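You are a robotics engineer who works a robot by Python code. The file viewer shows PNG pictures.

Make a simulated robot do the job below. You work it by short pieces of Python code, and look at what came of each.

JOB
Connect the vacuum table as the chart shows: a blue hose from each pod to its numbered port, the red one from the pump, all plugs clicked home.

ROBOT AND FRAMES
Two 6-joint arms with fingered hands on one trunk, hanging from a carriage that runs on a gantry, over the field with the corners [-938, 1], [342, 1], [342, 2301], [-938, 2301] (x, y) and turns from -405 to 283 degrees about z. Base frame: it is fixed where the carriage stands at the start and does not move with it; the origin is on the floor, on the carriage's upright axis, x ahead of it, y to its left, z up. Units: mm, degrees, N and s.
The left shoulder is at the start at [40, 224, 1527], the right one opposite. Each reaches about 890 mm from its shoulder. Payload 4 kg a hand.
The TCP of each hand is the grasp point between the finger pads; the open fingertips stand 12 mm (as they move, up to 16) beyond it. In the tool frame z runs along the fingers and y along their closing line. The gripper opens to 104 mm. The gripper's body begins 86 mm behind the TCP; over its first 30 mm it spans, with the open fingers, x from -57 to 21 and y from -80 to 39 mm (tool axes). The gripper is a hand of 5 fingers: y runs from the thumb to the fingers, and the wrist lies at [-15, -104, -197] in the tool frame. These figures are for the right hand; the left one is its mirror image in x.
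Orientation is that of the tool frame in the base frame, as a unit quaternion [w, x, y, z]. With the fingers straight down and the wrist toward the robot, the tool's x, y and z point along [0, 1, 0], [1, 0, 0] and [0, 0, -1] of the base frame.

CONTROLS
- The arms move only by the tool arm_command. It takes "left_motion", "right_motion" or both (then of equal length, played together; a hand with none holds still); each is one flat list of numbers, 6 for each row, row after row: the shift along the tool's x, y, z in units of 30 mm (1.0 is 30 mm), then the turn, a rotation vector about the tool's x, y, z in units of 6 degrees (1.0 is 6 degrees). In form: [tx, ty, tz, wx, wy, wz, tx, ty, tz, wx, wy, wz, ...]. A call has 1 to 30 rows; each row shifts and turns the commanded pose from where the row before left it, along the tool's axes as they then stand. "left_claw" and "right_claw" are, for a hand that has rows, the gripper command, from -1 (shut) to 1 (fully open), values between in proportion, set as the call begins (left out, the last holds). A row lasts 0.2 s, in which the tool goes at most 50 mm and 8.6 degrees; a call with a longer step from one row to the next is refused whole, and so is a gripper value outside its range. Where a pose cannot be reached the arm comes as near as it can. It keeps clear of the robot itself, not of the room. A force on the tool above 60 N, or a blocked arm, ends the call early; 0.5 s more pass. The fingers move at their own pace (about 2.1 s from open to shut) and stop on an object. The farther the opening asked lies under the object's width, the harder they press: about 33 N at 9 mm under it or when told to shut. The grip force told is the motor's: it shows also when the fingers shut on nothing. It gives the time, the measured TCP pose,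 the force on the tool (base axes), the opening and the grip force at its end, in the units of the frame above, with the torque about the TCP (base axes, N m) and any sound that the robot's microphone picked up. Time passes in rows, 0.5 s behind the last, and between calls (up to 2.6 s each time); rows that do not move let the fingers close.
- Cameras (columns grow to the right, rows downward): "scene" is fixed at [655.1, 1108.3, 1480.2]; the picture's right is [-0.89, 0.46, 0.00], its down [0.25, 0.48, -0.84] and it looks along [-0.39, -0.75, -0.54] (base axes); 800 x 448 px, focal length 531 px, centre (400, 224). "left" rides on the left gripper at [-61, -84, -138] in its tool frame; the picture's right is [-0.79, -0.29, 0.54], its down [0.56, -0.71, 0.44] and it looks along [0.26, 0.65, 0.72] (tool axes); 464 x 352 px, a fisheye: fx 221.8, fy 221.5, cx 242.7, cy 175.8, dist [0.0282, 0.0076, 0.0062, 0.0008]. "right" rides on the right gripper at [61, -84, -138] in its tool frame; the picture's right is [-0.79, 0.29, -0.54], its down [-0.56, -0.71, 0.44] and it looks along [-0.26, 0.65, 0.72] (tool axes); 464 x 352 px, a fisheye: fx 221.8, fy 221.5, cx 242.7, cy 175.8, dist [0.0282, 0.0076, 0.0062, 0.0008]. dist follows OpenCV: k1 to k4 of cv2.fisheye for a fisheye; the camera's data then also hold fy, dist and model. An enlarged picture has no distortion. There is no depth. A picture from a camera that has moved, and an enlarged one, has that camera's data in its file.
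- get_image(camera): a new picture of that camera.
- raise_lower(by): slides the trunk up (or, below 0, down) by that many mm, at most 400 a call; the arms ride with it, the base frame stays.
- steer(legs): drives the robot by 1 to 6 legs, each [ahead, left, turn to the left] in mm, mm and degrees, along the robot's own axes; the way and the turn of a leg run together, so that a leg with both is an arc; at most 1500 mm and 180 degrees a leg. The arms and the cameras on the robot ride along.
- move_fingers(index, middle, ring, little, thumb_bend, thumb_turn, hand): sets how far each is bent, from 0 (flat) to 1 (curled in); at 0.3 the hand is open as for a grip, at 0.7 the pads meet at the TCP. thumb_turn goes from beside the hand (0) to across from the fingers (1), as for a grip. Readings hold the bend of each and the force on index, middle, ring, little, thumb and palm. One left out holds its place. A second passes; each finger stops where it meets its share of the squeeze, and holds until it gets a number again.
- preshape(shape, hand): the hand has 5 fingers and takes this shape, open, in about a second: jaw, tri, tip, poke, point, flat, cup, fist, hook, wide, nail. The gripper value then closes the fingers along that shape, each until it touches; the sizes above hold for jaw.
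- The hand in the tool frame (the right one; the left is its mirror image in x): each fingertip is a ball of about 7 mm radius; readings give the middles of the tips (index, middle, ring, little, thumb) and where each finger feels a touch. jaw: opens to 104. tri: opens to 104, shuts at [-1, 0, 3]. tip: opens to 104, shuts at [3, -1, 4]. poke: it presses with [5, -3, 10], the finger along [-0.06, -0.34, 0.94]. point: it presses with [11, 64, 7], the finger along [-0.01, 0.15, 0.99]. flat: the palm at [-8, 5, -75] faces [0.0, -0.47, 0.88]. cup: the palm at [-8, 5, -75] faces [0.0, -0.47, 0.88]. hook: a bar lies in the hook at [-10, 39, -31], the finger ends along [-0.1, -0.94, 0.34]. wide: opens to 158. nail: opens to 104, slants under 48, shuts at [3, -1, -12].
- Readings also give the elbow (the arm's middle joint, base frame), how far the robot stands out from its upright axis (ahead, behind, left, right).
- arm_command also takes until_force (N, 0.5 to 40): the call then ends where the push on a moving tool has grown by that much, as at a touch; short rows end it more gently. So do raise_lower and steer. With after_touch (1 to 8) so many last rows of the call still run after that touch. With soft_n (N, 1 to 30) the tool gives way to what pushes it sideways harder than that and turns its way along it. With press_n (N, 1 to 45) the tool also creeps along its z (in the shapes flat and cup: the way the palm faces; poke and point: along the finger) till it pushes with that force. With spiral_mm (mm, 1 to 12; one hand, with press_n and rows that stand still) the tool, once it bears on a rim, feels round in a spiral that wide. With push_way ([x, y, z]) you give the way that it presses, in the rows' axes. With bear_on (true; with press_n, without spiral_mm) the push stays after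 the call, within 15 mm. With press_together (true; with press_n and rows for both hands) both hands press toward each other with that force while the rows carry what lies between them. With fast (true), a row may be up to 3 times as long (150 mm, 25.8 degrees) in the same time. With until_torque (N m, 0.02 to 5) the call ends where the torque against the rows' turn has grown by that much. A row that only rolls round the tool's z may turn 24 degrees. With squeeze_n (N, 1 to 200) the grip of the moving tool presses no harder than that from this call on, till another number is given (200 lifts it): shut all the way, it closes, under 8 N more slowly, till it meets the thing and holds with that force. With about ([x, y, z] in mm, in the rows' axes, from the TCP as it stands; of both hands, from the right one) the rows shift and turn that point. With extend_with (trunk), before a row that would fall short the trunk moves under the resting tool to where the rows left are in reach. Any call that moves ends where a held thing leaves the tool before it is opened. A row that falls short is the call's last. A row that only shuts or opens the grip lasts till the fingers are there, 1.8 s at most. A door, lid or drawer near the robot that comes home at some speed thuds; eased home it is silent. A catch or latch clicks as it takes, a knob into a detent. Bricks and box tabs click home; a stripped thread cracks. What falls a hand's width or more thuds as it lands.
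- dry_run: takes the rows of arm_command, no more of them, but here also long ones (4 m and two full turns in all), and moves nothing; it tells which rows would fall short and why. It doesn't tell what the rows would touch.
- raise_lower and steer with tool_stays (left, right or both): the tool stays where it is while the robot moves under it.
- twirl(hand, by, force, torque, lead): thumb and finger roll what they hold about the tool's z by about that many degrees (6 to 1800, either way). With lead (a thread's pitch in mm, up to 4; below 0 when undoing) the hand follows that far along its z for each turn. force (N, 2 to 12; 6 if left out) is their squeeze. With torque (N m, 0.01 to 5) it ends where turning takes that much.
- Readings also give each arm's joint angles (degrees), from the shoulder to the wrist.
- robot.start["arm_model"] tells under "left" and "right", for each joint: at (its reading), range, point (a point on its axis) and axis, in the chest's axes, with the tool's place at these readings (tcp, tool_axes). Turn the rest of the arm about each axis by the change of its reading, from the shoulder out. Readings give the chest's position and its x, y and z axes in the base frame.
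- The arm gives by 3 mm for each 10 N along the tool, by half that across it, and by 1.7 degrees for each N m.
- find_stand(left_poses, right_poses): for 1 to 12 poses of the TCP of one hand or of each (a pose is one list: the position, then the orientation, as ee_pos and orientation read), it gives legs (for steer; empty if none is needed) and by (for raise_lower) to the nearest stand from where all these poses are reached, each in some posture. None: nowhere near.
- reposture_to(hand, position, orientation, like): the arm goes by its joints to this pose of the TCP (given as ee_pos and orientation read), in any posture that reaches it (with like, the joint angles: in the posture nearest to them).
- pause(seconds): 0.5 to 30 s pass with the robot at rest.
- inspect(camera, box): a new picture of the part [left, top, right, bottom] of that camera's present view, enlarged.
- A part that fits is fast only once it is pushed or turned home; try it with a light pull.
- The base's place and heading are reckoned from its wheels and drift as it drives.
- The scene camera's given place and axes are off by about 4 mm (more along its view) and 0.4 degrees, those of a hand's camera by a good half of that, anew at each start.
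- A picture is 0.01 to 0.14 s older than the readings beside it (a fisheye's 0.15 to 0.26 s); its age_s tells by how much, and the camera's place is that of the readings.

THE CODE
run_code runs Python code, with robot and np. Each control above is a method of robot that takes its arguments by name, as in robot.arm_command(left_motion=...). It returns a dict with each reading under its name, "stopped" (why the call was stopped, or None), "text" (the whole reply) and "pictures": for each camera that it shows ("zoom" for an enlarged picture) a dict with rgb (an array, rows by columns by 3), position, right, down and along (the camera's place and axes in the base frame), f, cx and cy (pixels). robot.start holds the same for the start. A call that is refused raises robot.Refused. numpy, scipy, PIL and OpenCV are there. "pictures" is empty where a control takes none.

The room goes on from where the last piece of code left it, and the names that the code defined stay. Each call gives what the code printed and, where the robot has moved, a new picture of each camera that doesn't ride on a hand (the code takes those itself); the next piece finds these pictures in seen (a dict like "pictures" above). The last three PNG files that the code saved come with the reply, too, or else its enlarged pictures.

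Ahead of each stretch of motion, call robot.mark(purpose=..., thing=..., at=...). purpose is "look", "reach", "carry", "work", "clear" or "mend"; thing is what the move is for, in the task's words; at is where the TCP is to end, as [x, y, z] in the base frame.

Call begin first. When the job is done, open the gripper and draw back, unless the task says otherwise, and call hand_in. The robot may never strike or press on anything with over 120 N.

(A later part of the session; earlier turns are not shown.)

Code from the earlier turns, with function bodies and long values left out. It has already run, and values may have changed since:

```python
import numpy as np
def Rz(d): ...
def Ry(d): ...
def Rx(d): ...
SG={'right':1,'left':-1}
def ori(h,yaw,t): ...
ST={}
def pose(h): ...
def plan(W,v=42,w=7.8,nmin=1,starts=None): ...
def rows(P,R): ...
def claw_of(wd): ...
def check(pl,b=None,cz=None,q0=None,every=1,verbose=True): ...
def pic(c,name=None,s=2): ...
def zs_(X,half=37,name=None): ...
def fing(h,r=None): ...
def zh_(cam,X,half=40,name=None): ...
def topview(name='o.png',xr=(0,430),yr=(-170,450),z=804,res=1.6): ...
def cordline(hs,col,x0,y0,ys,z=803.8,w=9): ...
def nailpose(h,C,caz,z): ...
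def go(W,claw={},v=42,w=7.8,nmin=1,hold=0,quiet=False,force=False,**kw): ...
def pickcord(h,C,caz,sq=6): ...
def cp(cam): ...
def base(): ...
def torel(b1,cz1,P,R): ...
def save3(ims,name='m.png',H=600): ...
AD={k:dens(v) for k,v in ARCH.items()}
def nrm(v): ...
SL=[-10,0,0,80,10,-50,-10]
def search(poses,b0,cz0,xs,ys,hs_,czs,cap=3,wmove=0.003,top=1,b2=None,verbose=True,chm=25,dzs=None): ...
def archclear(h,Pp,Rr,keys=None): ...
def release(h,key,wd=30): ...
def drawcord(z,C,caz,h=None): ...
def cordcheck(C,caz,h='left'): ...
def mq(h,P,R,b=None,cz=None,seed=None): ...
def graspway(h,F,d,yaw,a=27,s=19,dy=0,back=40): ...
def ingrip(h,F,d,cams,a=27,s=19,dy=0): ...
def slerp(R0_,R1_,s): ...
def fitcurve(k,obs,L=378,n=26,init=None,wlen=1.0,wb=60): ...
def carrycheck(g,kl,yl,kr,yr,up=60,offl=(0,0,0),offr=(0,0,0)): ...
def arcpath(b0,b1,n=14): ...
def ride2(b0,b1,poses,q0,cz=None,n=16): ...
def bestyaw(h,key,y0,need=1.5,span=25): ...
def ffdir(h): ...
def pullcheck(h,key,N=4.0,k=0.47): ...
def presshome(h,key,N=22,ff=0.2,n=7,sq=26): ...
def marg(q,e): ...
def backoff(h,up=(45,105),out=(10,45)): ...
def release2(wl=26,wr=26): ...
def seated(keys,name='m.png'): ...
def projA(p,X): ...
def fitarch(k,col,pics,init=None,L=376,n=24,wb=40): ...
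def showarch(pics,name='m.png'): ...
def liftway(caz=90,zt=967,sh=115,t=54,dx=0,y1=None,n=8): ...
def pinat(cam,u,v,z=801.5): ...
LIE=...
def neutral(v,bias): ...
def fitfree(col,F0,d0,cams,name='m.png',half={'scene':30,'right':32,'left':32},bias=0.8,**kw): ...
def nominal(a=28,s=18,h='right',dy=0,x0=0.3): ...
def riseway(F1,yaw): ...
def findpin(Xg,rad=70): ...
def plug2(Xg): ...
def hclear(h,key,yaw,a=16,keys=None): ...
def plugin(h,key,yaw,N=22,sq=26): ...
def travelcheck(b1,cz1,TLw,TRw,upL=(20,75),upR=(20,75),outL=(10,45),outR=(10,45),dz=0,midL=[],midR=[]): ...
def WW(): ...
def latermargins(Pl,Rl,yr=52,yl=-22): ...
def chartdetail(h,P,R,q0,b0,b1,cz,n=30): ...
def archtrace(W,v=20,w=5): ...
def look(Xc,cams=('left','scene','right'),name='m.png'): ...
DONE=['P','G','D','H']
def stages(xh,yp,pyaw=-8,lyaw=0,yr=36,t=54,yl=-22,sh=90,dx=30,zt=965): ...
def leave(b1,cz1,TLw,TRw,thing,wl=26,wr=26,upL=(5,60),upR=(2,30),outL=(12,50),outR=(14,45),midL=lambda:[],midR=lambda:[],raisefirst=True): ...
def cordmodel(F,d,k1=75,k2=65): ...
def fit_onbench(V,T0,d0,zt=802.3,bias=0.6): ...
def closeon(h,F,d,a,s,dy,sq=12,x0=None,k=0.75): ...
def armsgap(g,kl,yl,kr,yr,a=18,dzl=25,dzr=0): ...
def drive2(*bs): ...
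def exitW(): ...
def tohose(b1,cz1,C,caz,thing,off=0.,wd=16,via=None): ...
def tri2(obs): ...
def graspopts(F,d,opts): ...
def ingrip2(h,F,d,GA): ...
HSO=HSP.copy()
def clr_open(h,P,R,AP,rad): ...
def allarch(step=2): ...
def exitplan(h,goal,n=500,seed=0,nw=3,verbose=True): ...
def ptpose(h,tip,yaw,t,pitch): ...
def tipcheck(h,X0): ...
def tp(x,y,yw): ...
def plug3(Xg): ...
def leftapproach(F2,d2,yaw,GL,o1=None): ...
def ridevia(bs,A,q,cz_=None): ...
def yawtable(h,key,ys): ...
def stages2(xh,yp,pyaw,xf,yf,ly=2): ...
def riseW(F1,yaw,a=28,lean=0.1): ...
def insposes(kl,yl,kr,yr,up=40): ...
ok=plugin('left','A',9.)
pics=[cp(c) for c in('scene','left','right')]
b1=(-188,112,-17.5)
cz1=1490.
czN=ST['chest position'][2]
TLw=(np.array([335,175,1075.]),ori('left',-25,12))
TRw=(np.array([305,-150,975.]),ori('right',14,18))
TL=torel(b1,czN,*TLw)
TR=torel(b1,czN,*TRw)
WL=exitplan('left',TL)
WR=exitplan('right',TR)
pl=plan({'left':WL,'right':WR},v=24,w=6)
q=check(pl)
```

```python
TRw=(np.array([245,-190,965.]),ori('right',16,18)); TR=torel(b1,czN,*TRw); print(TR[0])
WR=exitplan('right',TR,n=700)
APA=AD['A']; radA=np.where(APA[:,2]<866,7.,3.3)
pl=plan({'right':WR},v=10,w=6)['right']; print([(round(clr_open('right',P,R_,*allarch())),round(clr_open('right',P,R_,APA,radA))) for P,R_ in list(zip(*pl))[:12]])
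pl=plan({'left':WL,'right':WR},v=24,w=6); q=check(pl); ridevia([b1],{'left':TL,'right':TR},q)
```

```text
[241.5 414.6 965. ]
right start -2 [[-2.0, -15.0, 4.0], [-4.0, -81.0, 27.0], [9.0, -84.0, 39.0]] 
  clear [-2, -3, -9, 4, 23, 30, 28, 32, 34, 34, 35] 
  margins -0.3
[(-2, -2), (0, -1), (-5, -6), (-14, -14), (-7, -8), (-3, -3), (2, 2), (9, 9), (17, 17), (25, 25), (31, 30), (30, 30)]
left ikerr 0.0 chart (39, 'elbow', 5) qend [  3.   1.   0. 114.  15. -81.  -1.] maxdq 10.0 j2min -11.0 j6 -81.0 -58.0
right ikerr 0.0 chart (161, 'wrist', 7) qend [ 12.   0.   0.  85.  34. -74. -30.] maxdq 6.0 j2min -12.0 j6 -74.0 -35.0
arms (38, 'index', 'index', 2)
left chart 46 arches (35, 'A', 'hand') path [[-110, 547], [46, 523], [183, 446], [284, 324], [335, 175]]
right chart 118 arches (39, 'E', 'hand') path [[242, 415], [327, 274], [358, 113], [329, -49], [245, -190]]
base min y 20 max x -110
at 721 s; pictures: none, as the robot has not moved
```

```python
pR,RR=pose('right'); APE=AD['E']; radE=np.where(APE[:,2]<866,7.,3.3)
def tryexit(o1,o2,o3):
    Wp=[(pR+o1,RR),(pR+o2,slerp(RR,TR[1],0.12)),(pR+o3,slerp(RR,TR[1],0.5)),TR]; pl=plan({'right':Wp},v=9,w=6)['right']
    print(o1,o2,o3,[(round(clr_open('right',P,R_,APA,radA)),round(clr_open('right',P,R_,APE,radE))) for P,R_ in list(zip(*pl))[:15]],min(mq('right',P,R_) for P,R_ in zip(*pl))); return Wp
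for o in (([16,-4,18],[32,-28,28],[42,-72,50]),([20,-4,14],[36,-26,20],[44,-72,42]),([14,-4,20],[28,-24,34],[36,-70,55]),([22,-2,10],[38,-22,16],[44,-70,35])): tryexit(*map(np.array,o))
```

```text
[16 -4 18] [ 32 -28  28] [ 42 -72  50] [(-2, 0), (0, 0), (4, 0), (4, 4), (5, -3), (5, -8), (8, -8), (10, -5), (13, -11), (16, -14), (19, -9), (23, -1), (28, 6), (33, 13), (38, 17)] 3.1
[20 -4 14] [ 36 -26  20] [ 44 -72  42] [(-2, 0), (0, -1), (4, 0), (4, 1), (6, -7), (8, -11), (12, -11), (15, -7), (17, -15), (21, -14), (24, -7), (28, 1), (33, 8), (37, 14), (42, 19)] 3.1
[14 -4 20] [ 28 -24  34] [ 36 -70  55] [(-2, 0), (-1, 0), (3, 0), (5, 3), (5, -1), (4, -6), (5, -8), (8, -5), (9, -9), (11, -12), (13, -9), (17, -3), (21, 4), (27, 11), (32, 17)] 2.9
[22 -2 10] [ 38 -22  16] [ 44 -70  35] [(-2, 0), (1, -1), (4, 0), (5, 0), (8, -8), (10, -14), (13, -14), (17, -10), (18, -13), (21, -17), (24, -10), (28, -2), (32, 5), (37, 12), (41, 18)] 3.1
at 721 s; pictures: none, as the robot has not moved
```

```python
def exitplan2(h,goal,x0,n=2500,seed=0,cz=None,p0=None):
    rng=np.random.default_rng(seed); AP,rad=allarch(1); p,R=p0 or pose(h); m=np.linalg.norm(AP[:,:2]-p[:2],axis=1)<230; AP,rad=AP[m][::2],rad[m][::2]
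    H=HSO[:,:3]*[SG[h],1,1]; hr=HSO[:,3]; x=np.array(x0,float); nw=len(x); q0=np.array(ST[h+'_joint angles'])
    def poses(x): return [(p+w[:3],Rz(w[3])@R@Ry(SG[h]*w[4])@Rx(w[5])) for w in x]
    def cost(x):
        Wp=[(p,R)]+poses(x)+[goal]; J=0; s=0
        for (P0,R0_),(P1,R1) in zip(Wp[:-1],Wp[1:]):
            c0=P0+H@R0_.T; c1=P1+H@R1.T; L=np.linalg.norm(c1-c0,axis=1).mean(); k=int(np.clip(L/6,2,12)); t=np.arange(1,k+1)/k
            c=c0[None]+(c1-c0)[None]*t[:,None,None]
            D=np.sqrt(np.maximum(0,(c**2).sum(2)[:,:,None]+(AP**2).sum(1)-2*c@AP.T))-hr[None,:,None]-rad; cl=D.min((1,2)); want=np.minimum(22,3+(s+L*t)*0.12)
            J+=(np.maximum(0,want-cl)**2).sum()*L/k*0.08+(np.maximum(0,852+np.minimum(14,(s+L*t)*.3)-(c[:,:,2]-hr).min(1))**2).sum()*0.3; s+=L
        for P,Rr in Wp[1:-1]: J+=max(0,2-mq(h,P,Rr,cz=cz,seed=q0))**2*15
        return J+s*0.4
    best=cost(x)
    for it in range(n):
        y=x.copy(); i=rng.integers(nw); sg=np.array([3,3,3,4,2,2])*(1+i*0.9)*(1-it/n*.75); y[i]+=rng.normal(0,1,6)*sg*(rng.random(6)<0.6); c=cost(y)
        if c<best: x,best=y,c
    Wp=poses(x)+[goal]; pl=plan({h:Wp},v=10,w=5,starts={h:(p,R)})[h]
    print(h,round(best),x.round().tolist(),'\n  clear',[round(clr_open(h,P,Rr,AP,rad)) for P,Rr in zip(*pl)][:24],'\n  margin',min(mq(h,P,Rr,cz=cz) for P,Rr in zip(*pl))); return Wp
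import time; t0=time.time()
WR=exitplan2('right',TR,[[10,-4,20,-6,2,0],[24,-24,30,-22,4,0],[45,-72,55,-20,4,0]],n=1500); print(time.time()-t0)
```

```text
right 88 [[11.0, 1.0, 13.0, -8.0, 4.0, -11.0], [21.0, -23.0, 25.0, -31.0, 23.0, -12.0], [44.0, -76.0, 70.0, -11.0, 13.0, 1.0]] 
  clear [-2, 0, 2, 3, 5, 7, 4, 3, 6, 10, 12, 17, 19, 19, 19, 19, 19, 20, 21, 22, 24, 27, 30, 33] 
  margin 1.7
170.05755043029785
at 721 s; pictures: none, as the robot has not moved
```

```python
pl=plan({'left':WL,'right':WR},v=20,w=5.5); q=check(pl)
t=robot.dry_run(**{h+'_motion':rows(*pl[h]) for h in pl})['text']; assert 'fall short' not in t,t
robot.mark(purpose='clear',thing='blue hose for pod A and port 2',at=[float(x) for x in TR[0]])
r=release2(26,25); assert r['left_gripper_width']>16 and r['right_gripper_width']>16
r=go({'left':WL,'right':WR},v=20,w=5.5)
pics=[cp(c) for c in('scene','left','right')]
for k in 'AEB': fitarch(k,'blue',pics)
showarch(pics); seated(['A','p2','p3','E'],'a.png')
```

```text
left ikerr 0.0 chart (39, 'elbow', 6) qend [  3.   1.   0. 114.  15. -81.  -1.] maxdq 9.0 j2min -11.0 j6 -81.0 -58.0
right ikerr 0.0 chart (179, 'wrist', 10) qend [ 12.   0.   0.  85.  34. -74. -30.] maxdq 7.0 j2min -11.0 j6 -74.0 -18.0
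arms (46, 'index', 'thumb', 0)
left pos [71.9, 497.1, 863.4] F [-0.4, -0.7, -0.7] M [-0.01, -0.04, 0.01] w 25.2 g 0.1
right pos [175.5, 521.0, 861.1] F [1.9, -2.3, 0.9] M [0.01, -0.02, -0.04] w 25.5 g 0.0
19 rows, t 727.1
left pos [-108.7, 546.9, 1076.2] F [-0.1, 0.0, 0.6] M [-0.03, 0.0, 0.01] w 25.3 g 0.1
right pos [240.0, 413.9, 965.4] F [0.1, 0.6, 0.1] M [0.01, 0.01, 0.0] w 25.3 g 0.0
A cost 20 top [ 117.  527. 1027.] mid [ 117.  527. 1027.]
E cost 64 top [ 217.  533. 1024.] mid [ 217.  533. 1024.]
B cost 27 top [ 103.  643. 1025.] mid [ 103.  643. 1025.]
at 727 s; pictures: scene, m.png, a.png
```

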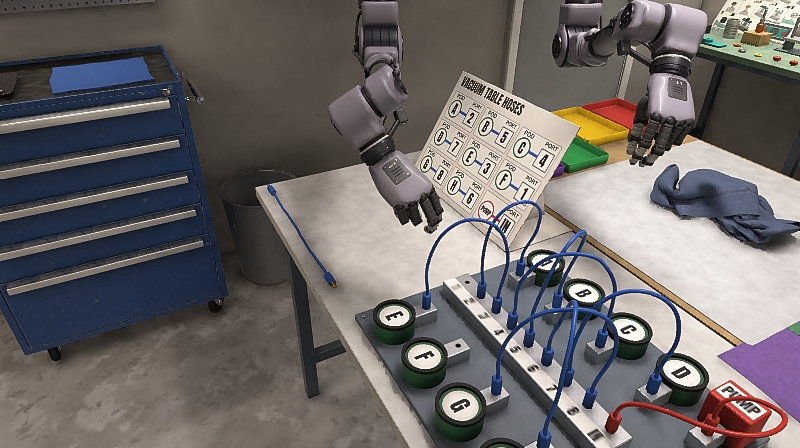

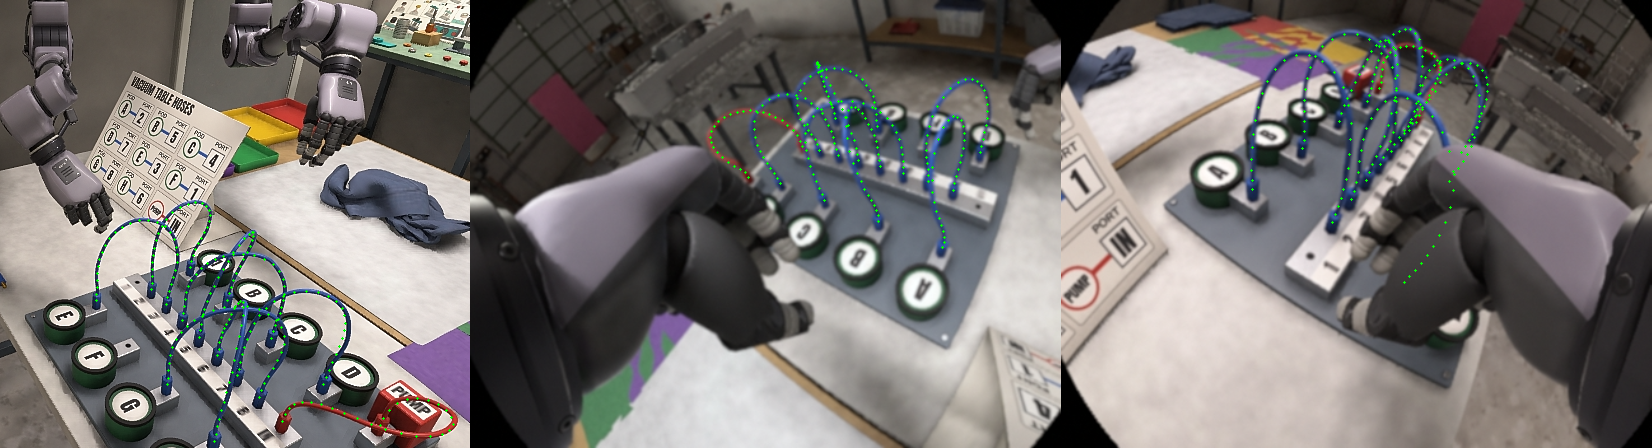

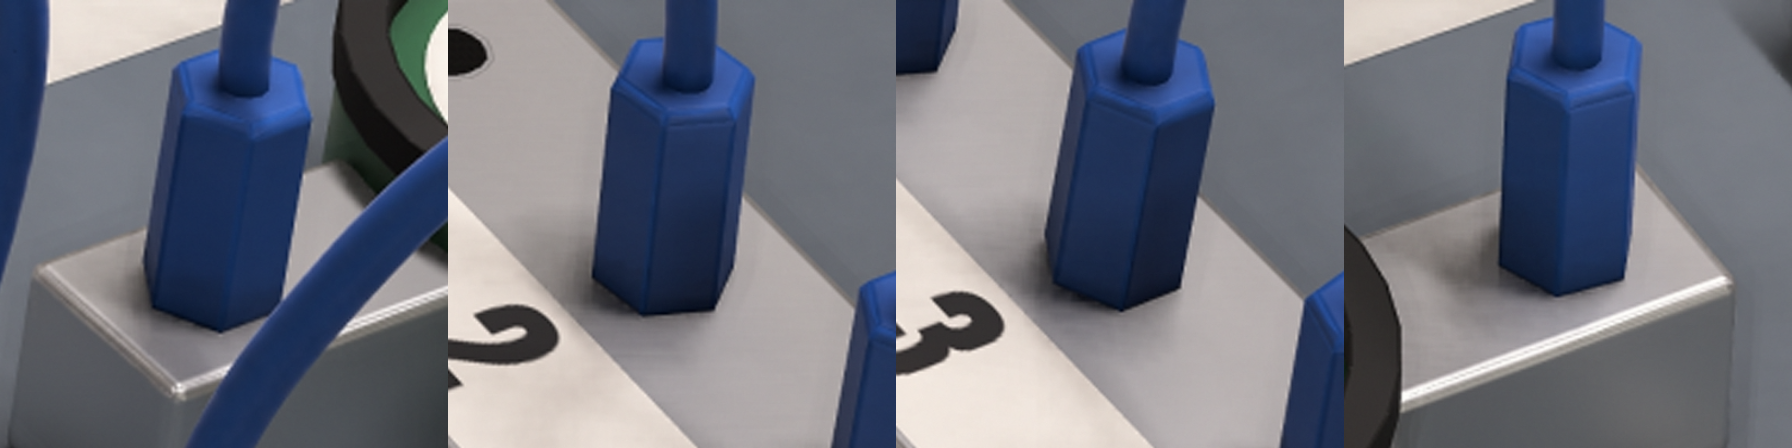

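```python
for a in (18,10):
    print('a',a,' R at F',[(y,hclear('right','F',y,a)) for y in range(105,181,15)]); print('   L at p1',[(y,hclear('left','p1',y,a)) for y in range(45,136,15)])
    print('   L at F',[(y,hclear('left','F',y,a)) for y in range(-105,-50,10)]); print('   R at p1',[(y,hclear('right','p1',y,a)) for y in range(-45,46,15)])
for yl,yr in ((62,130),(70,135),(75,145),(60,140)):
    print('== L p1',yl,'R F',yr,end=' ')
    g=search(insposes('p1',yl,'F',yr),base(),1505,np.arange(155,336,20),np.arange(5,200,20),np.arange(80,125,5),[1475,1490,1505,1535,1565],verbose=False,wmove=0.0005)
    if g is not None: print('   arms',armsgap(g,'p1',yl,'F',yr,a=14))
for yl,yr in ((-80,-15),(-85,-25),(-75,-10),(-90,-25)):
    print('== L F',yl,'R p1',yr,end=' ')
    g=search(insposes('F',yl,'p1',yr),base(),1505,np.arange(-320,40,20),np.arange(700,1100,20),np.arange(-70,-20,5),[1475,1490,1505,1535,1565],verbose=False,wmove=0.0005)
    if g is not None: print('   arms',armsgap(g,'F',yl,'p1',yr,a=14))
```

```text
a 18  R at F [(105, (6, 'E')), (120, (30, 'E')), (135, (46, 'G')), (150, (32, 'G')), (165, (23, 'G')), (180, (24, 'G'))]
   L at p1 [(45, (-6, 'A')), (60, (-5, 'A')), (75, (1, 'A')), (90, (-1, 'A')), (105, (1, 'A')), (120, (7, 'A')), (135, (11, 'A'))]
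   L at F [(-105, (17, 'G')), (-95, (6, 'G')), (-85, (4, 'G')), (-75, (12, 'G')), (-65, (-4, 'G')), (-55, (-18, 'G'))]
   R at p1 [(-45, (-11, 'A')), (-30, (-7, 'A')), (-15, (-11, 'A')), (0, (12, 'A')), (15, (19, 'A')), (30, (16, 'A')), (45, (11, 'A'))]
a 10  R at F [(105, (-10, 'E')), (120, (11, 'E')), (135, (35, 'E')), (150, (39, 'G')), (165, (33, 'G')), (180, (33, 'G'))]
   L at p1 [(45, (-1, 'A')), (60, (-3, 'A')), (75, (-1, 'A')), (90, (0, 'A')), (105, (-2, 'A')), (120, (2, 'A')), (135, (9, 'A'))]
   L at F [(-105, (-1, 'G')), (-95, (-1, 'G')), (-85, (11, 'G')), (-75, (1, 'G')), (-65, (-10, 'G')), (-55, (-17, 'G'))]
   R at p1 [(-45, (-21, 'A')), (-30, (-3, 'A')), (-15, (-8, 'A')), (0, (-9, 'A')), (15, (16, 'A')), (30, (13, 'A')), (45, (7, 'A'))]
== L p1 62 R F 130 stand [ 335.   45.  100. 1505.] margins [ 5.5  3.1  0.1  1.1  2.2 -0.6] chart 93 arch 64
   arms (108, 'index', 'palm')
== L p1 70 R F 135 stand [ 335.   85.  100. 1535.] margins [ 5.3  2.5 -0.7 -1.5  1.3 -1.3] chart 100 arch 74
   arms (110, 'index', 'index')
== L p1 75 R F 145 stand [ 335.  125.  100. 1535.] margins [ 4.7  1.5 -2.1  3.7  0.5 -2. ] chart 106 arch 82
   arms (103, 'index', 'index')
== L p1 60 R F 140 stand [ 335.  145.  105. 1565.] margins [ 5.   2.4 -0.   5.6  2.7  0.2] chart 92 arch 52
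   arms (107, 'index', 'index')
== L F -80 R p1 -15 stand [-180.  940.  -45. 1475.] margins [5.8 7.1 3.7 4.6 5.6 2.4] chart 90 arch 41
   arms (96, 'index', 'index')
== L F -85 R p1 -25 stand [-140.  980.  -50. 1475.] margins [6.5 5.8 2.5 4.8 5.3 2.2] chart 95 arch 46
   arms (100, 'index', 'index')
== L F -75 R p1 -10 stand [-200.  920.  -40. 1475.] margins [4.5 5.5 2.3 5.7 7.4 4.1] chart 91 arch 35
   arms (95, 'index', 'index')
== L F -90 R p1 -25 stand [-140.  980.  -50. 1475.] margins [4.8 7.3 4.  4.8 5.3 2.2] chart 95 arch 53
   arms (99, 'index', 'index')
at 727 s; pictures: none, as the robot has not moved
```

```python
q0={h:ST[h+'_joint angles'] for h in('left','right')}; ridevia([b1],{h:pose(h) for h in('left','right')},q0)
hs=topview('o.png',xr=(200,440),yr=(-170,360),res=1.7); c=cordline(hs,'blue',394,200,np.arange(200,100,-10),w=8); print(c[:,0].round(1))
C=np.array([np.interp(144,c[::-1,1],c[::-1,0]),144,803.3]); caz=87
tohose(b1,cz1,C,caz,'blue hose for pod F and port 1',off=-2.5,wd=15)
cordcheck(C,90)
```

```text
left chart 46 arches (39, 'A', 'hand') path [[-109, 547], [47, 522], [184, 444], [284, 323], [335, 173]]
right chart 117 arches (47, 'E', 'hand') path [[240, 414], [326, 274], [356, 113], [328, -48], [244, -189]]
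base min y 20 max x -110
[394.9 395.4 395.4 395.3 395.  394.9 394.9 395.  394.6 393.9]
left pos [337.3, 169.5, 1076.5] F [-0.1, -0.3, 0.4] M [0.01, 0.0, -0.01] w 25.3 g 0.0
right pos [244.7, -191.4, 966.2] F [-0.2, 0.2, 0.0] M [0.01, 0.0, -0.01] w 25.3 g 0.1
t 731.1 base [-188.8, 109.6, -17.7] [-187.0, 110.2, 1503.6]
variant 0 margin 1.9
left ikerr 0.0 chart (82, 'elbow', 3) qend [ 16.  -8.   0.  47. -34. -30.  39.] maxdq 8.0 j2min -9.0 j6 -82.0 -30.0
14 rows, t 735.7
left pos [389.5, 147.0, 824.7] F [0.2, -0.5, 0.2] M [0.02, 0.03, 0.0] w 16.8 g 0.0
left bend [0.73, 0.93, 0.95, 0.96, 0.5, 1.0] ff [0.0, 0.0, 0.0, 0.0, 0.0, 0.1] tips [-6.4, 13.6, -11.9] [-0.7, -15.5, -13.3] touch None
cord by hand camera [390.8 390.8 390.8 390.7 390.5] width [6.  6.1 6.1 6.2 6.2] at pinch x 391.0 az 89 | tips middle [388.4 143.5 837.3]
at 736 s; pictures: scene, o.png, m.png
```

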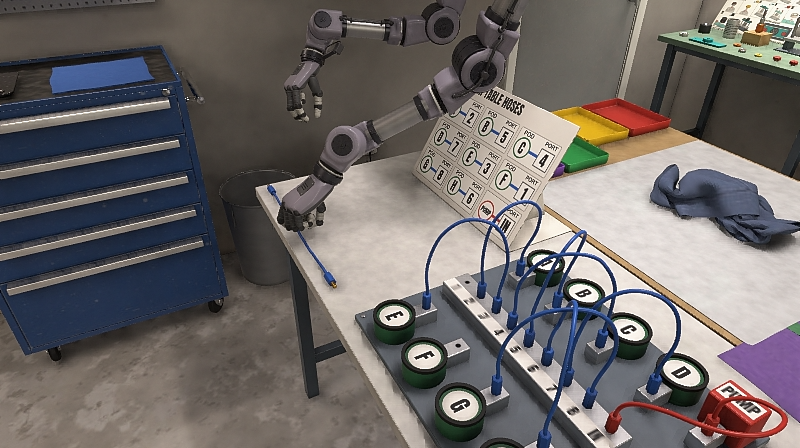

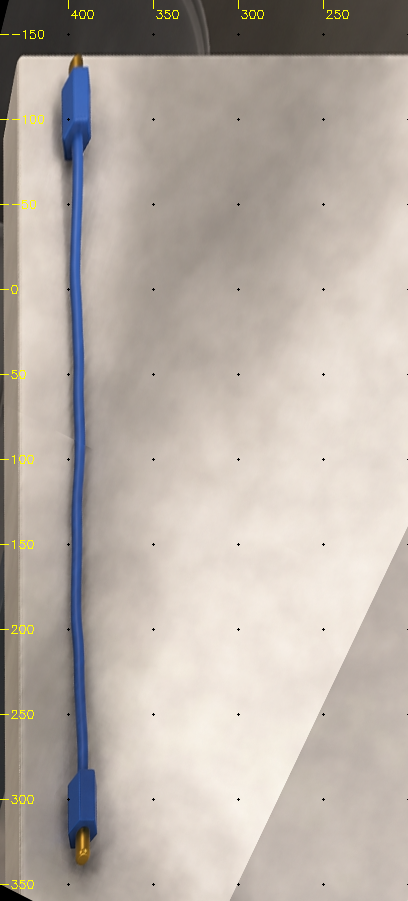

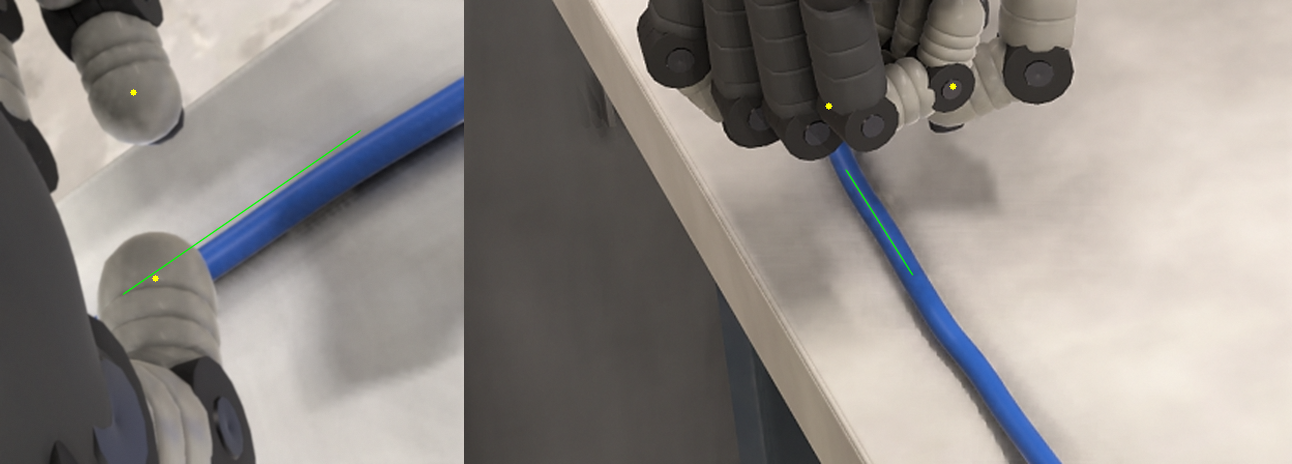

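```python
C=np.array([391.6,144.5,803.3]); P,R=nailpose('left',C,caz,793); print(mq('left',P,R)); check(plan({'left':[(P,R)]}))
pickcord('left',C,caz); del LIE[1]
p,R=pose('left'); WL=liftway(90,zt=1002,sh=p[1]-48,dx=294-p[0],t=58,y1=2); pl=plan({'left':WL},v=16,w=5); check(pl); print([mq('left',P,R_,seed=SL) for P,R_ in zip(*pl['left'])])
zl=zh_('left',C,44); zs=zs_(C+[0,0,10],60); save3([zl['rgb'],zs['rgb']],'m.png',464)
```

```text
2.4
left ikerr 0.0 chart (137, 'elbow', 0) qend [ 20.  -6.   0.  29. -49. -20.  57.] maxdq 18.0 j2min -8.0 j6 -30.0 -20.0
5 rows, t 738.2
STOPPED: stopped in row 5 (left hand): the force on the tool changed by as much as was asked; the commanded pose now lies on the row's line, as far along as the tool got
left pos [392.1, 147.9, 794.7] F [-0.7, -0.8, 0.1] M [0.01, -0.04, 0.02] w 12.7 g 8.4
left pos [392.8, 148.6, 795.1] F [0.3, -0.2, -1.2] M [-0.03, -0.03, 0.05] w 1.0 g 6.0
left bend [0.75, 0.96, 0.99, 0.99, 0.54, 1.0] ff [0.0, 0.0, 0.0, 0.0, 0.3, 0.0] tips [-6.0, 5.8, -11.9] [-0.3, -9.4, -13.1] touch None
left ikerr 0.0 chart (35, 'elbow', 17) qend [-10. -10.   0. 104.  35. -41.  18.] maxdq 8.0 j2min -10.0 j6 -44.0 -21.0
[2.6, 3.2, 4.3, 3.5, 2.9, 2.9, 3.1, 3.5, 3.8, 4.1, 4.3, 4.5, 4.5, 4.4, 4.0, 3.5, 2.9, 2.0, 1.3, 1.0]
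at 740 s; pictures: scene, m.png
```

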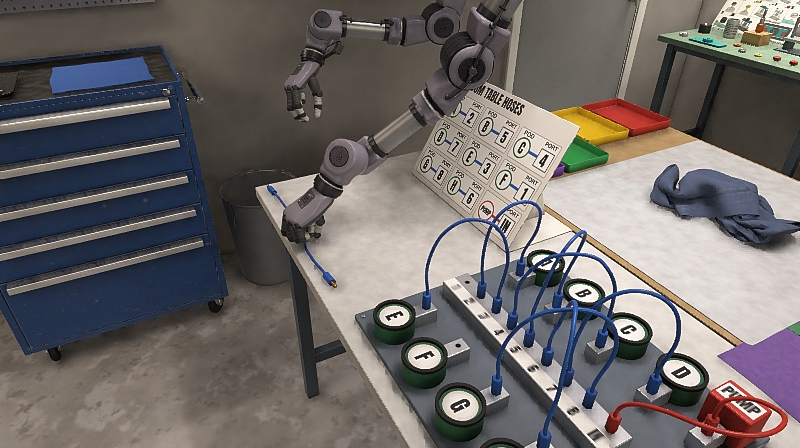

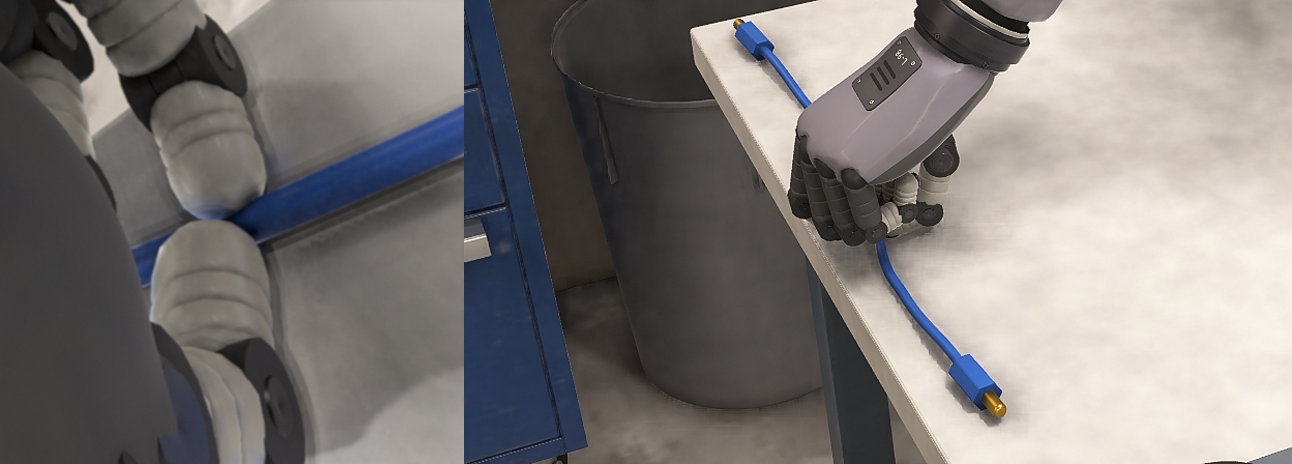

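```python
robot.mark(purpose='carry',thing='blue hose for pod F and port 1',at=[float(x) for x in WL[-1][0]])
r=go({'left':WL},v=16,w=5); fing('left',r)
```

```text
19 rows, t 744.1
left pos [292.6, 48.6, 1001.2] F [-0.5, -0.1, -0.5] M [-0.02, 0.02, -0.01] w 0.6 g 6.0
left bend [0.75, 1.0, 1.0, 1.0, 0.54, 1.0] ff [0.1, 0.1, 0.1, 0.0, 0.0, 0.0] tips [-6.0, 5.8, -11.9] [-0.3, -9.4, -13.1] touch None
at 744 s; pictures: scene
```

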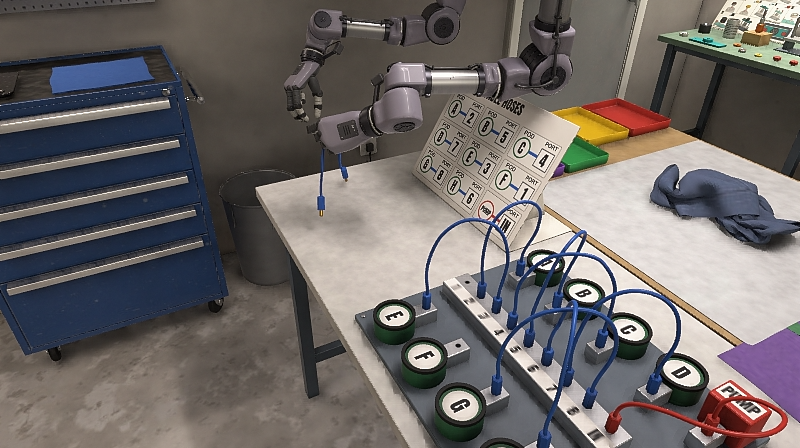

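```python
pic('right','r.png',2); pic('left','l.png',2); z=zs_(np.array([280,20,880.]),110); save3([z['rgb']],'m.png',600)
```

```text
at 747 s; pictures: r.png, l.png, m.png
```

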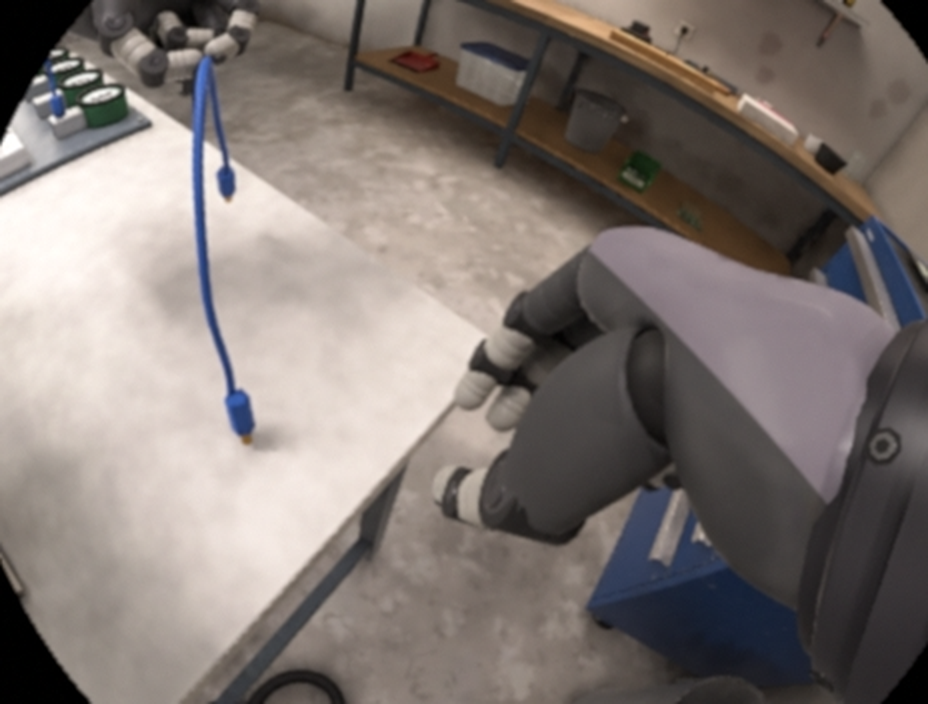

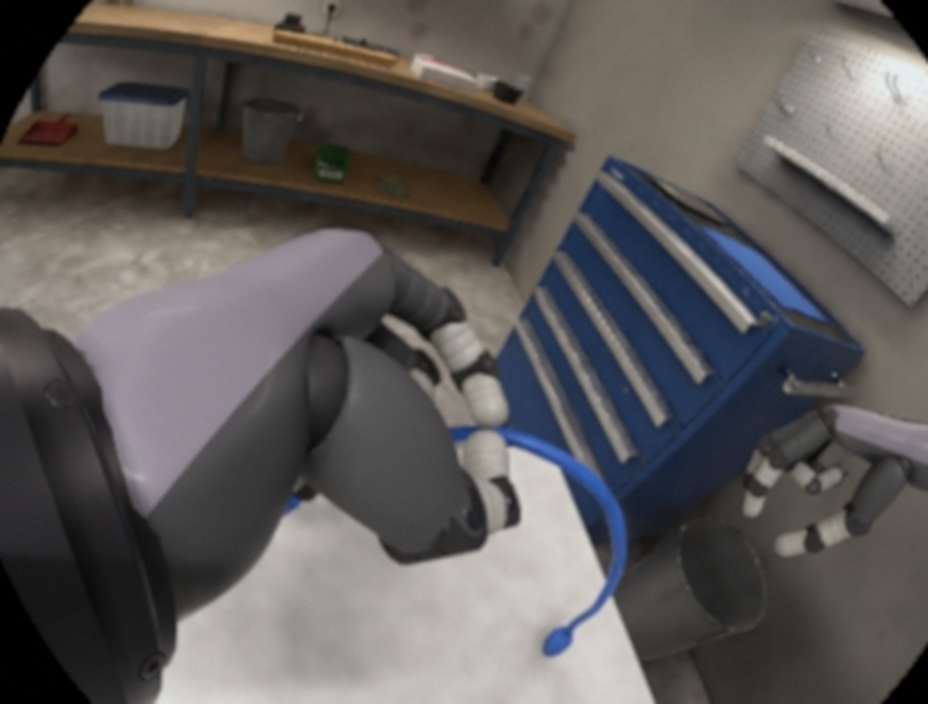

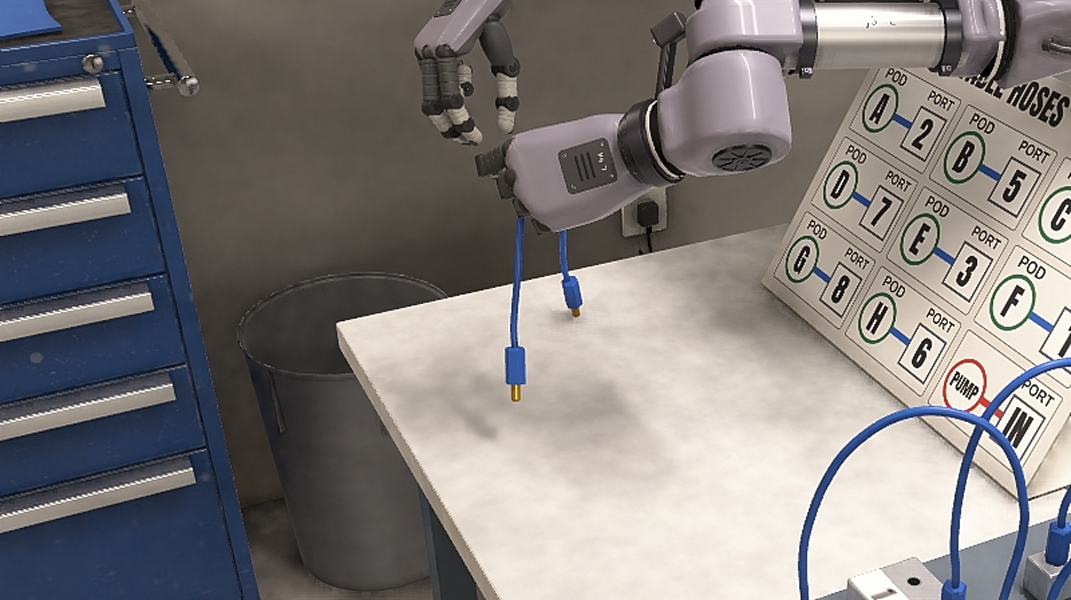

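```python
pr=cp('right'); k=z['rgb'].shape[0]/600; Xn=tri2([(pr,226/2,181/2),(z,515*k,366*k)]); print('near',Xn)
T0=pinat('right',247,442); print(T0)
Fr,dr_,ro=fitfree('blue',T0+[3,4,14],[-0.2,-0.2,-1],('left','right'),bias=0.8,wp=3,half={'left':22,'right':26},rolls=(0,15,30,45))
X=cordmodel(Fr,dr_,80,70); graspopts(Fr,dr_,[(y,28,-8) for y in (28,34,40,46)])
```

```text
near [336.6 124.1 869.9]
[210.4 -57.8 801.5]
F [221.3 -57.4 815.6] d [-18. -22. -96.] tip [218.6 -60.7 801.1] roll 35 score 928
28 28 -8 margins [2.4, 0.4, -1.5] cord 14
34 28 -8 margins [4.3, 2.2, 0.0] cord 13
40 28 -8 margins [3.3, 3.9, 2.1] cord 13
46 28 -8 margins [-8.3, -5.3, 1.1] cord 13
at 748 s; pictures: m.png
```

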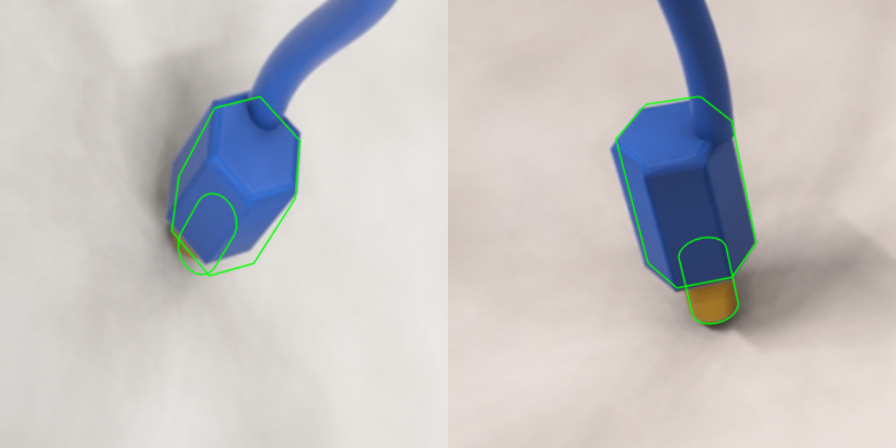

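```python
Fr,dr_,ro=fitfree('blue',Fr+[-4,1,1],dr_,('left','right'),bias=0.8,wp=3,half={'left':22,'right':26},rolls=(0,15,30,45))
```

```text
F [221.3 -57.5 815.6] d [-18. -22. -96.] tip [218.6 -60.8 801.1] roll 37 score 945
at 748 s; pictures: m.png
```

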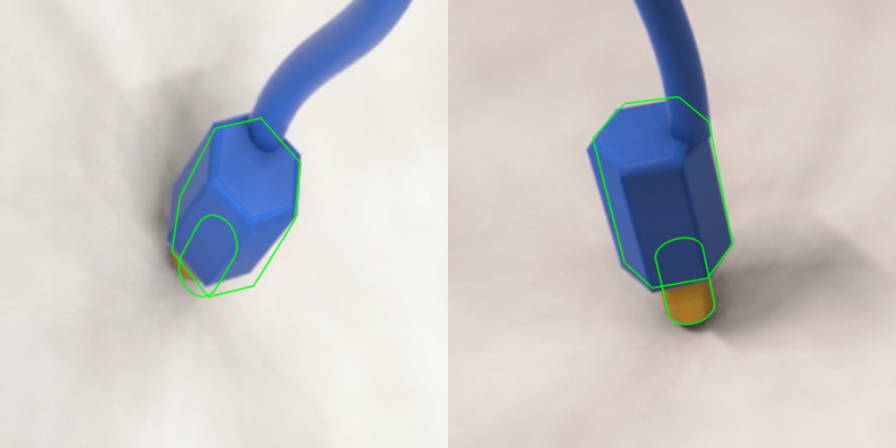

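```python
p,R=pose('left'); r=go({'left':[(p+[0,0,-10],R)]},v=5,w=3,hold=4)
Fr,dr_,ro=fitfree('blue',Fr+[-4,-3,0],dr_,('left','right'),bias=0.8,wp=3,half={'left':24,'right':28},rolls=(0,15,30,45))
X=cordmodel(Fr,dr_,80,70); graspopts(Fr,dr_,[(y,28,-8) for y in (34,38,42,46)])
```

```text
8 rows, t 749.5
left pos [292.5, 48.8, 990.1] F [0.0, 0.5, -1.0] M [0.03, 0.0, 0.01] w 0.6 g 6.2
F [214.  -68.  815.1] d [-19. -26. -95.] tip [211.2 -71.9 800.7] roll 94 score 1055
34 28 -8 margins [3.9, 1.7, -0.4] cord 13
38 28 -8 margins [5.2, 3.1, 0.8] cord 13
42 28 -8 margins [3.5, 4.1, 2.2] cord 13
46 28 -8 margins [-3.1, -0.0, 3.3] cord 12
at 750 s; pictures: scene, m.png
```

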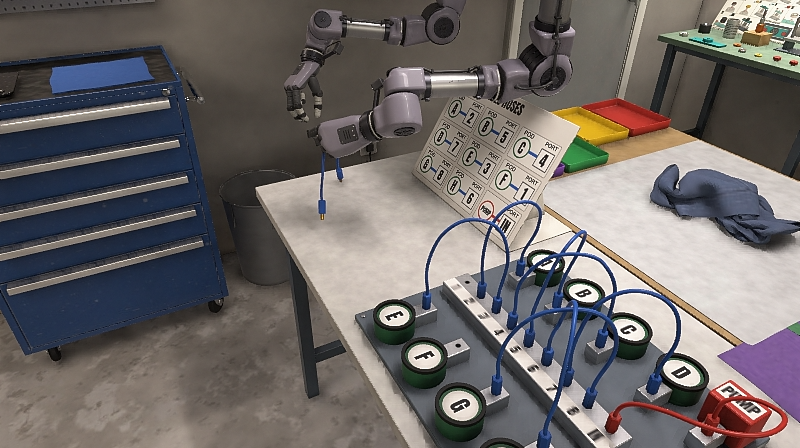

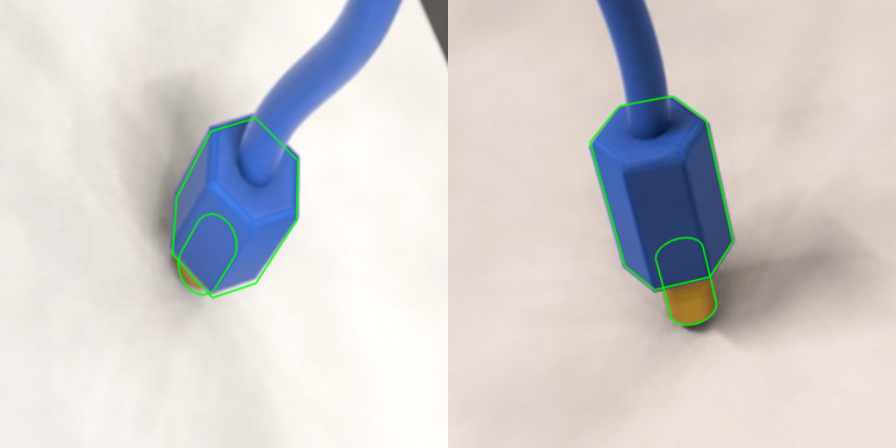

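```python
GA=(28,19,-8); Fr=Fr+[0,1,1]
G_=graspway('right',Fr,dr_,42,*GA); W={'right':G_}; pl=plan(W,v=20,w=5); check(pl)
robot.mark(purpose='reach',thing='blue hose plug for pod F',at=[float(x) for x in G_[-1][0]])
r=go(W,claw={'right':claw_of(38)},v=20,w=5,hold=1)
fits=ingrip2('right',Fr,dr_,GA)
```

```text
right ikerr 0.0 chart (102, 'wrist', 3) qend [ 26. -12.   0.  42.  25. -70. -53.] maxdq 9.0 j2min -12.0 j6 -79.0 -69.0
12 rows, t 752.5
right pos [218.7, -62.3, 836.3] F [-0.1, 1.3, 0.2] M [0.0, -0.01, -0.02] w 37.8 g 0.1
right F [215.6 -67.7 817.1] d [ -7. -11. -99.] roll 20 err [-1.9 -3.5 -3.1]
left F [214.5 -67.2 816.5] d [-17. -25. -95.] roll 35 err [-0.5 -0.5 -1.6]
at 752 s; pictures: scene, m.png
```

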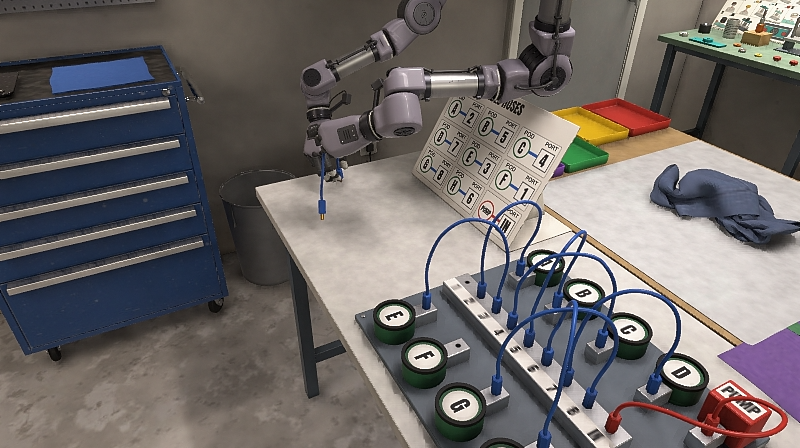

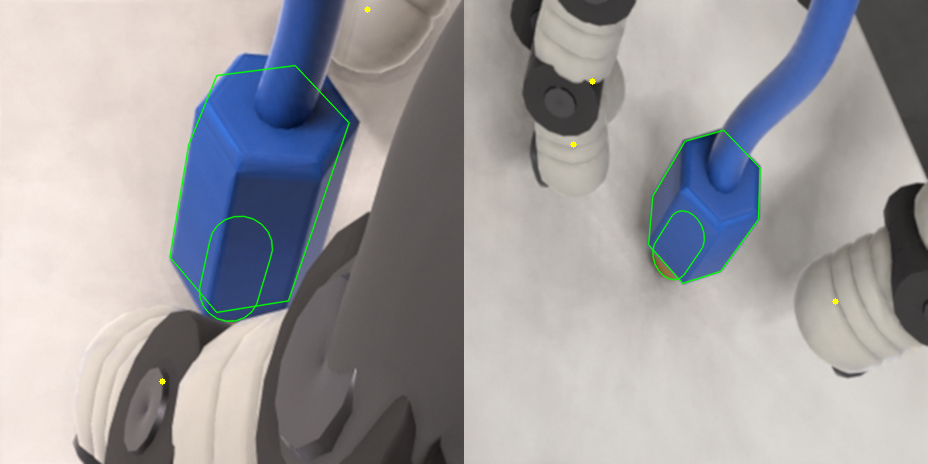

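```python
Fr=fits[0][0]*0.3+fits[1][0]*0.7; dr_=nrm(fits[1][1])
r=closeon('right',Fr,dr_,*GA,x0=0.3,k=0.8)
look(pose('right')[0]-[0,0,5],cams=('left','right'))
pL,RL=pose('left')
for F1,yaw in (([205,-92,1012],42),([200,-90,1012],44)):
    W=riseW(F1,yaw,a=19,lean=0.1); W['left']=[(pL+[-10,0,-8],RL),(pL+[-14,0,-29],RL)]
    pl=plan(W,v=20,w=5); check(pl); print({h:min(mq(h,P,R_) for P,R_ in zip(*pl[h])) for h in pl},mq('right',*W['right'][-1]))
```

```text
shift [-0.6 -0.3 -1.6]
right pos [218.9, -63.8, 838.2] F [-0.8, -0.7, 1.1] M [-0.02, 0.03, 0.0] w 5.5 g 9.6
right bend [0.68, 0.69, 0.98, 0.99, 0.65, 1.0] ff [5.4, 3.3, 0.0, 0.0, 8.9, 0.0] tips [6.2, 8.1, 5.5] [-1.4, -14.8, 3.2] touch [[4.6, 4.9, 3.1], [-6.4, 4.4, 4.9], None, None, [-2.4, -10.0, 3.1]]
right ikerr 0.0 chart (22, 'wrist', 12) qend [  11.  -13.    0.  102.   28. -102.  -44.] maxdq 7.0 j2min -13.0 j6 -102.0 -70.0
left ikerr 0.0 chart (35, 'elbow', 0) qend [-11.  -9.   0.  98.  41. -36.  11.] maxdq 1.0 j2min -10.0 j6 -40.0 -36.0
arms (86, 'thumb', 'index', 5)
{'right': -1.9, 'left': 1.1} -1.9
right ikerr 0.0 chart (22, 'wrist', 12) qend [  11.  -13.    0.  102.   28. -104.  -45.] maxdq 7.0 j2min -13.0 j6 -104.0 -70.0
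left ikerr 0.0 chart (35, 'elbow', 0) qend [-11.  -9.   0.  98.  41. -36.  11.] maxdq 1.0 j2min -10.0 j6 -40.0 -36.0
arms (85, 'thumb', 'index', 5)
{'right': -2.0, 'left': 1.1} -2.0
at 755 s; pictures: scene, m.png
```

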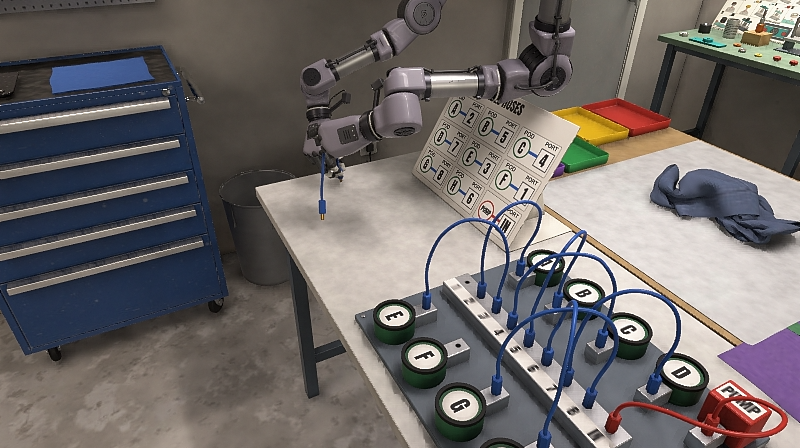

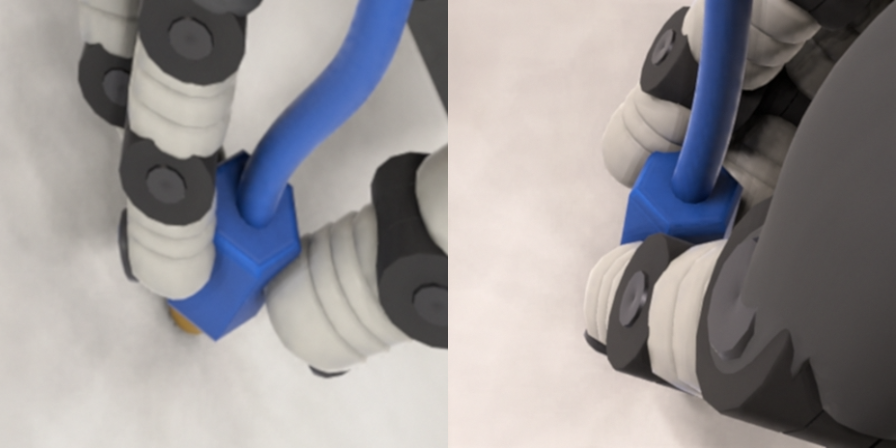

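```python
W=riseW([210,-92,1012],42,a=20,lean=0.0); W['left']=[(pL+[-10,0,-8],RL),(pL+[-14,0,-28],RL)]
pl=plan(W,v=20,w=5); check(pl); print({h:min(mq(h,P,R_) for P,R_ in zip(*pl[h])) for h in pl},mq('right',*W['right'][-1]))
robot.mark(purpose='carry',thing='blue hose plug for pod F',at=[float(x) for x in W['right'][-1][0]])
r=go(W,v=20,w=5); fing('right',r)
c=findpin(np.array([320,115.])); print([(a,X_.round(),n) for a,X_,n in c])
F2,d2,ro=fitfree('blue',c[0][1]+[0,0,10],[0.2,0.3,-1],('scene','right'),bias=0.8,wp=3,half={'right':24,'scene':24}); pic('left','l.png',2)
```

```text
right ikerr 0.0 chart (50, 'wrist', 12) qend [  11.   -8.    0.  100.   39. -100.  -42.] maxdq 7.0 j2min -12.0 j6 -100.0 -70.0
left ikerr 0.0 chart (35, 'elbow', 0) qend [-11.  -9.   0.  98.  41. -36.  12.] maxdq 1.0 j2min -10.0 j6 -40.0 -36.0
arms (87, 'thumb', 'index', 5)
{'right': 0.7, 'left': 1.1} 2.9
12 rows, t 757.6
right pos [212.1, -94.0, 1034.6] F [0.0, 0.4, -0.6] M [-0.02, 0.04, -0.01] w 3.7 g 8.4
left pos [279.1, 47.0, 963.8] F [-0.6, -0.6, 0.9] M [0.0, 0.03, 0.01] w 0.6 g 6.2
right bend [0.7, 0.68, 1.0, 1.0, 0.66, 1.0] ff [4.4, 5.7, 0.0, 0.0, 8.9, 0.1] tips [6.3, 4.1, 3.4] [0.1, -12.8, 3.7] touch [[3.0, 0.8, 1.7], [-8.0, 4.6, 4.4], None, None, [-1.5, -8.8, 3.4]]
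[(25, array([301.,  99., 806.]), np.int32(519))]
F [299.7  96.7 814.3] d [-16. -13. -98.] tip [297.3  94.7 799.4] roll 81 score 844
at 758 s; pictures: scene, m.png, l.png
```

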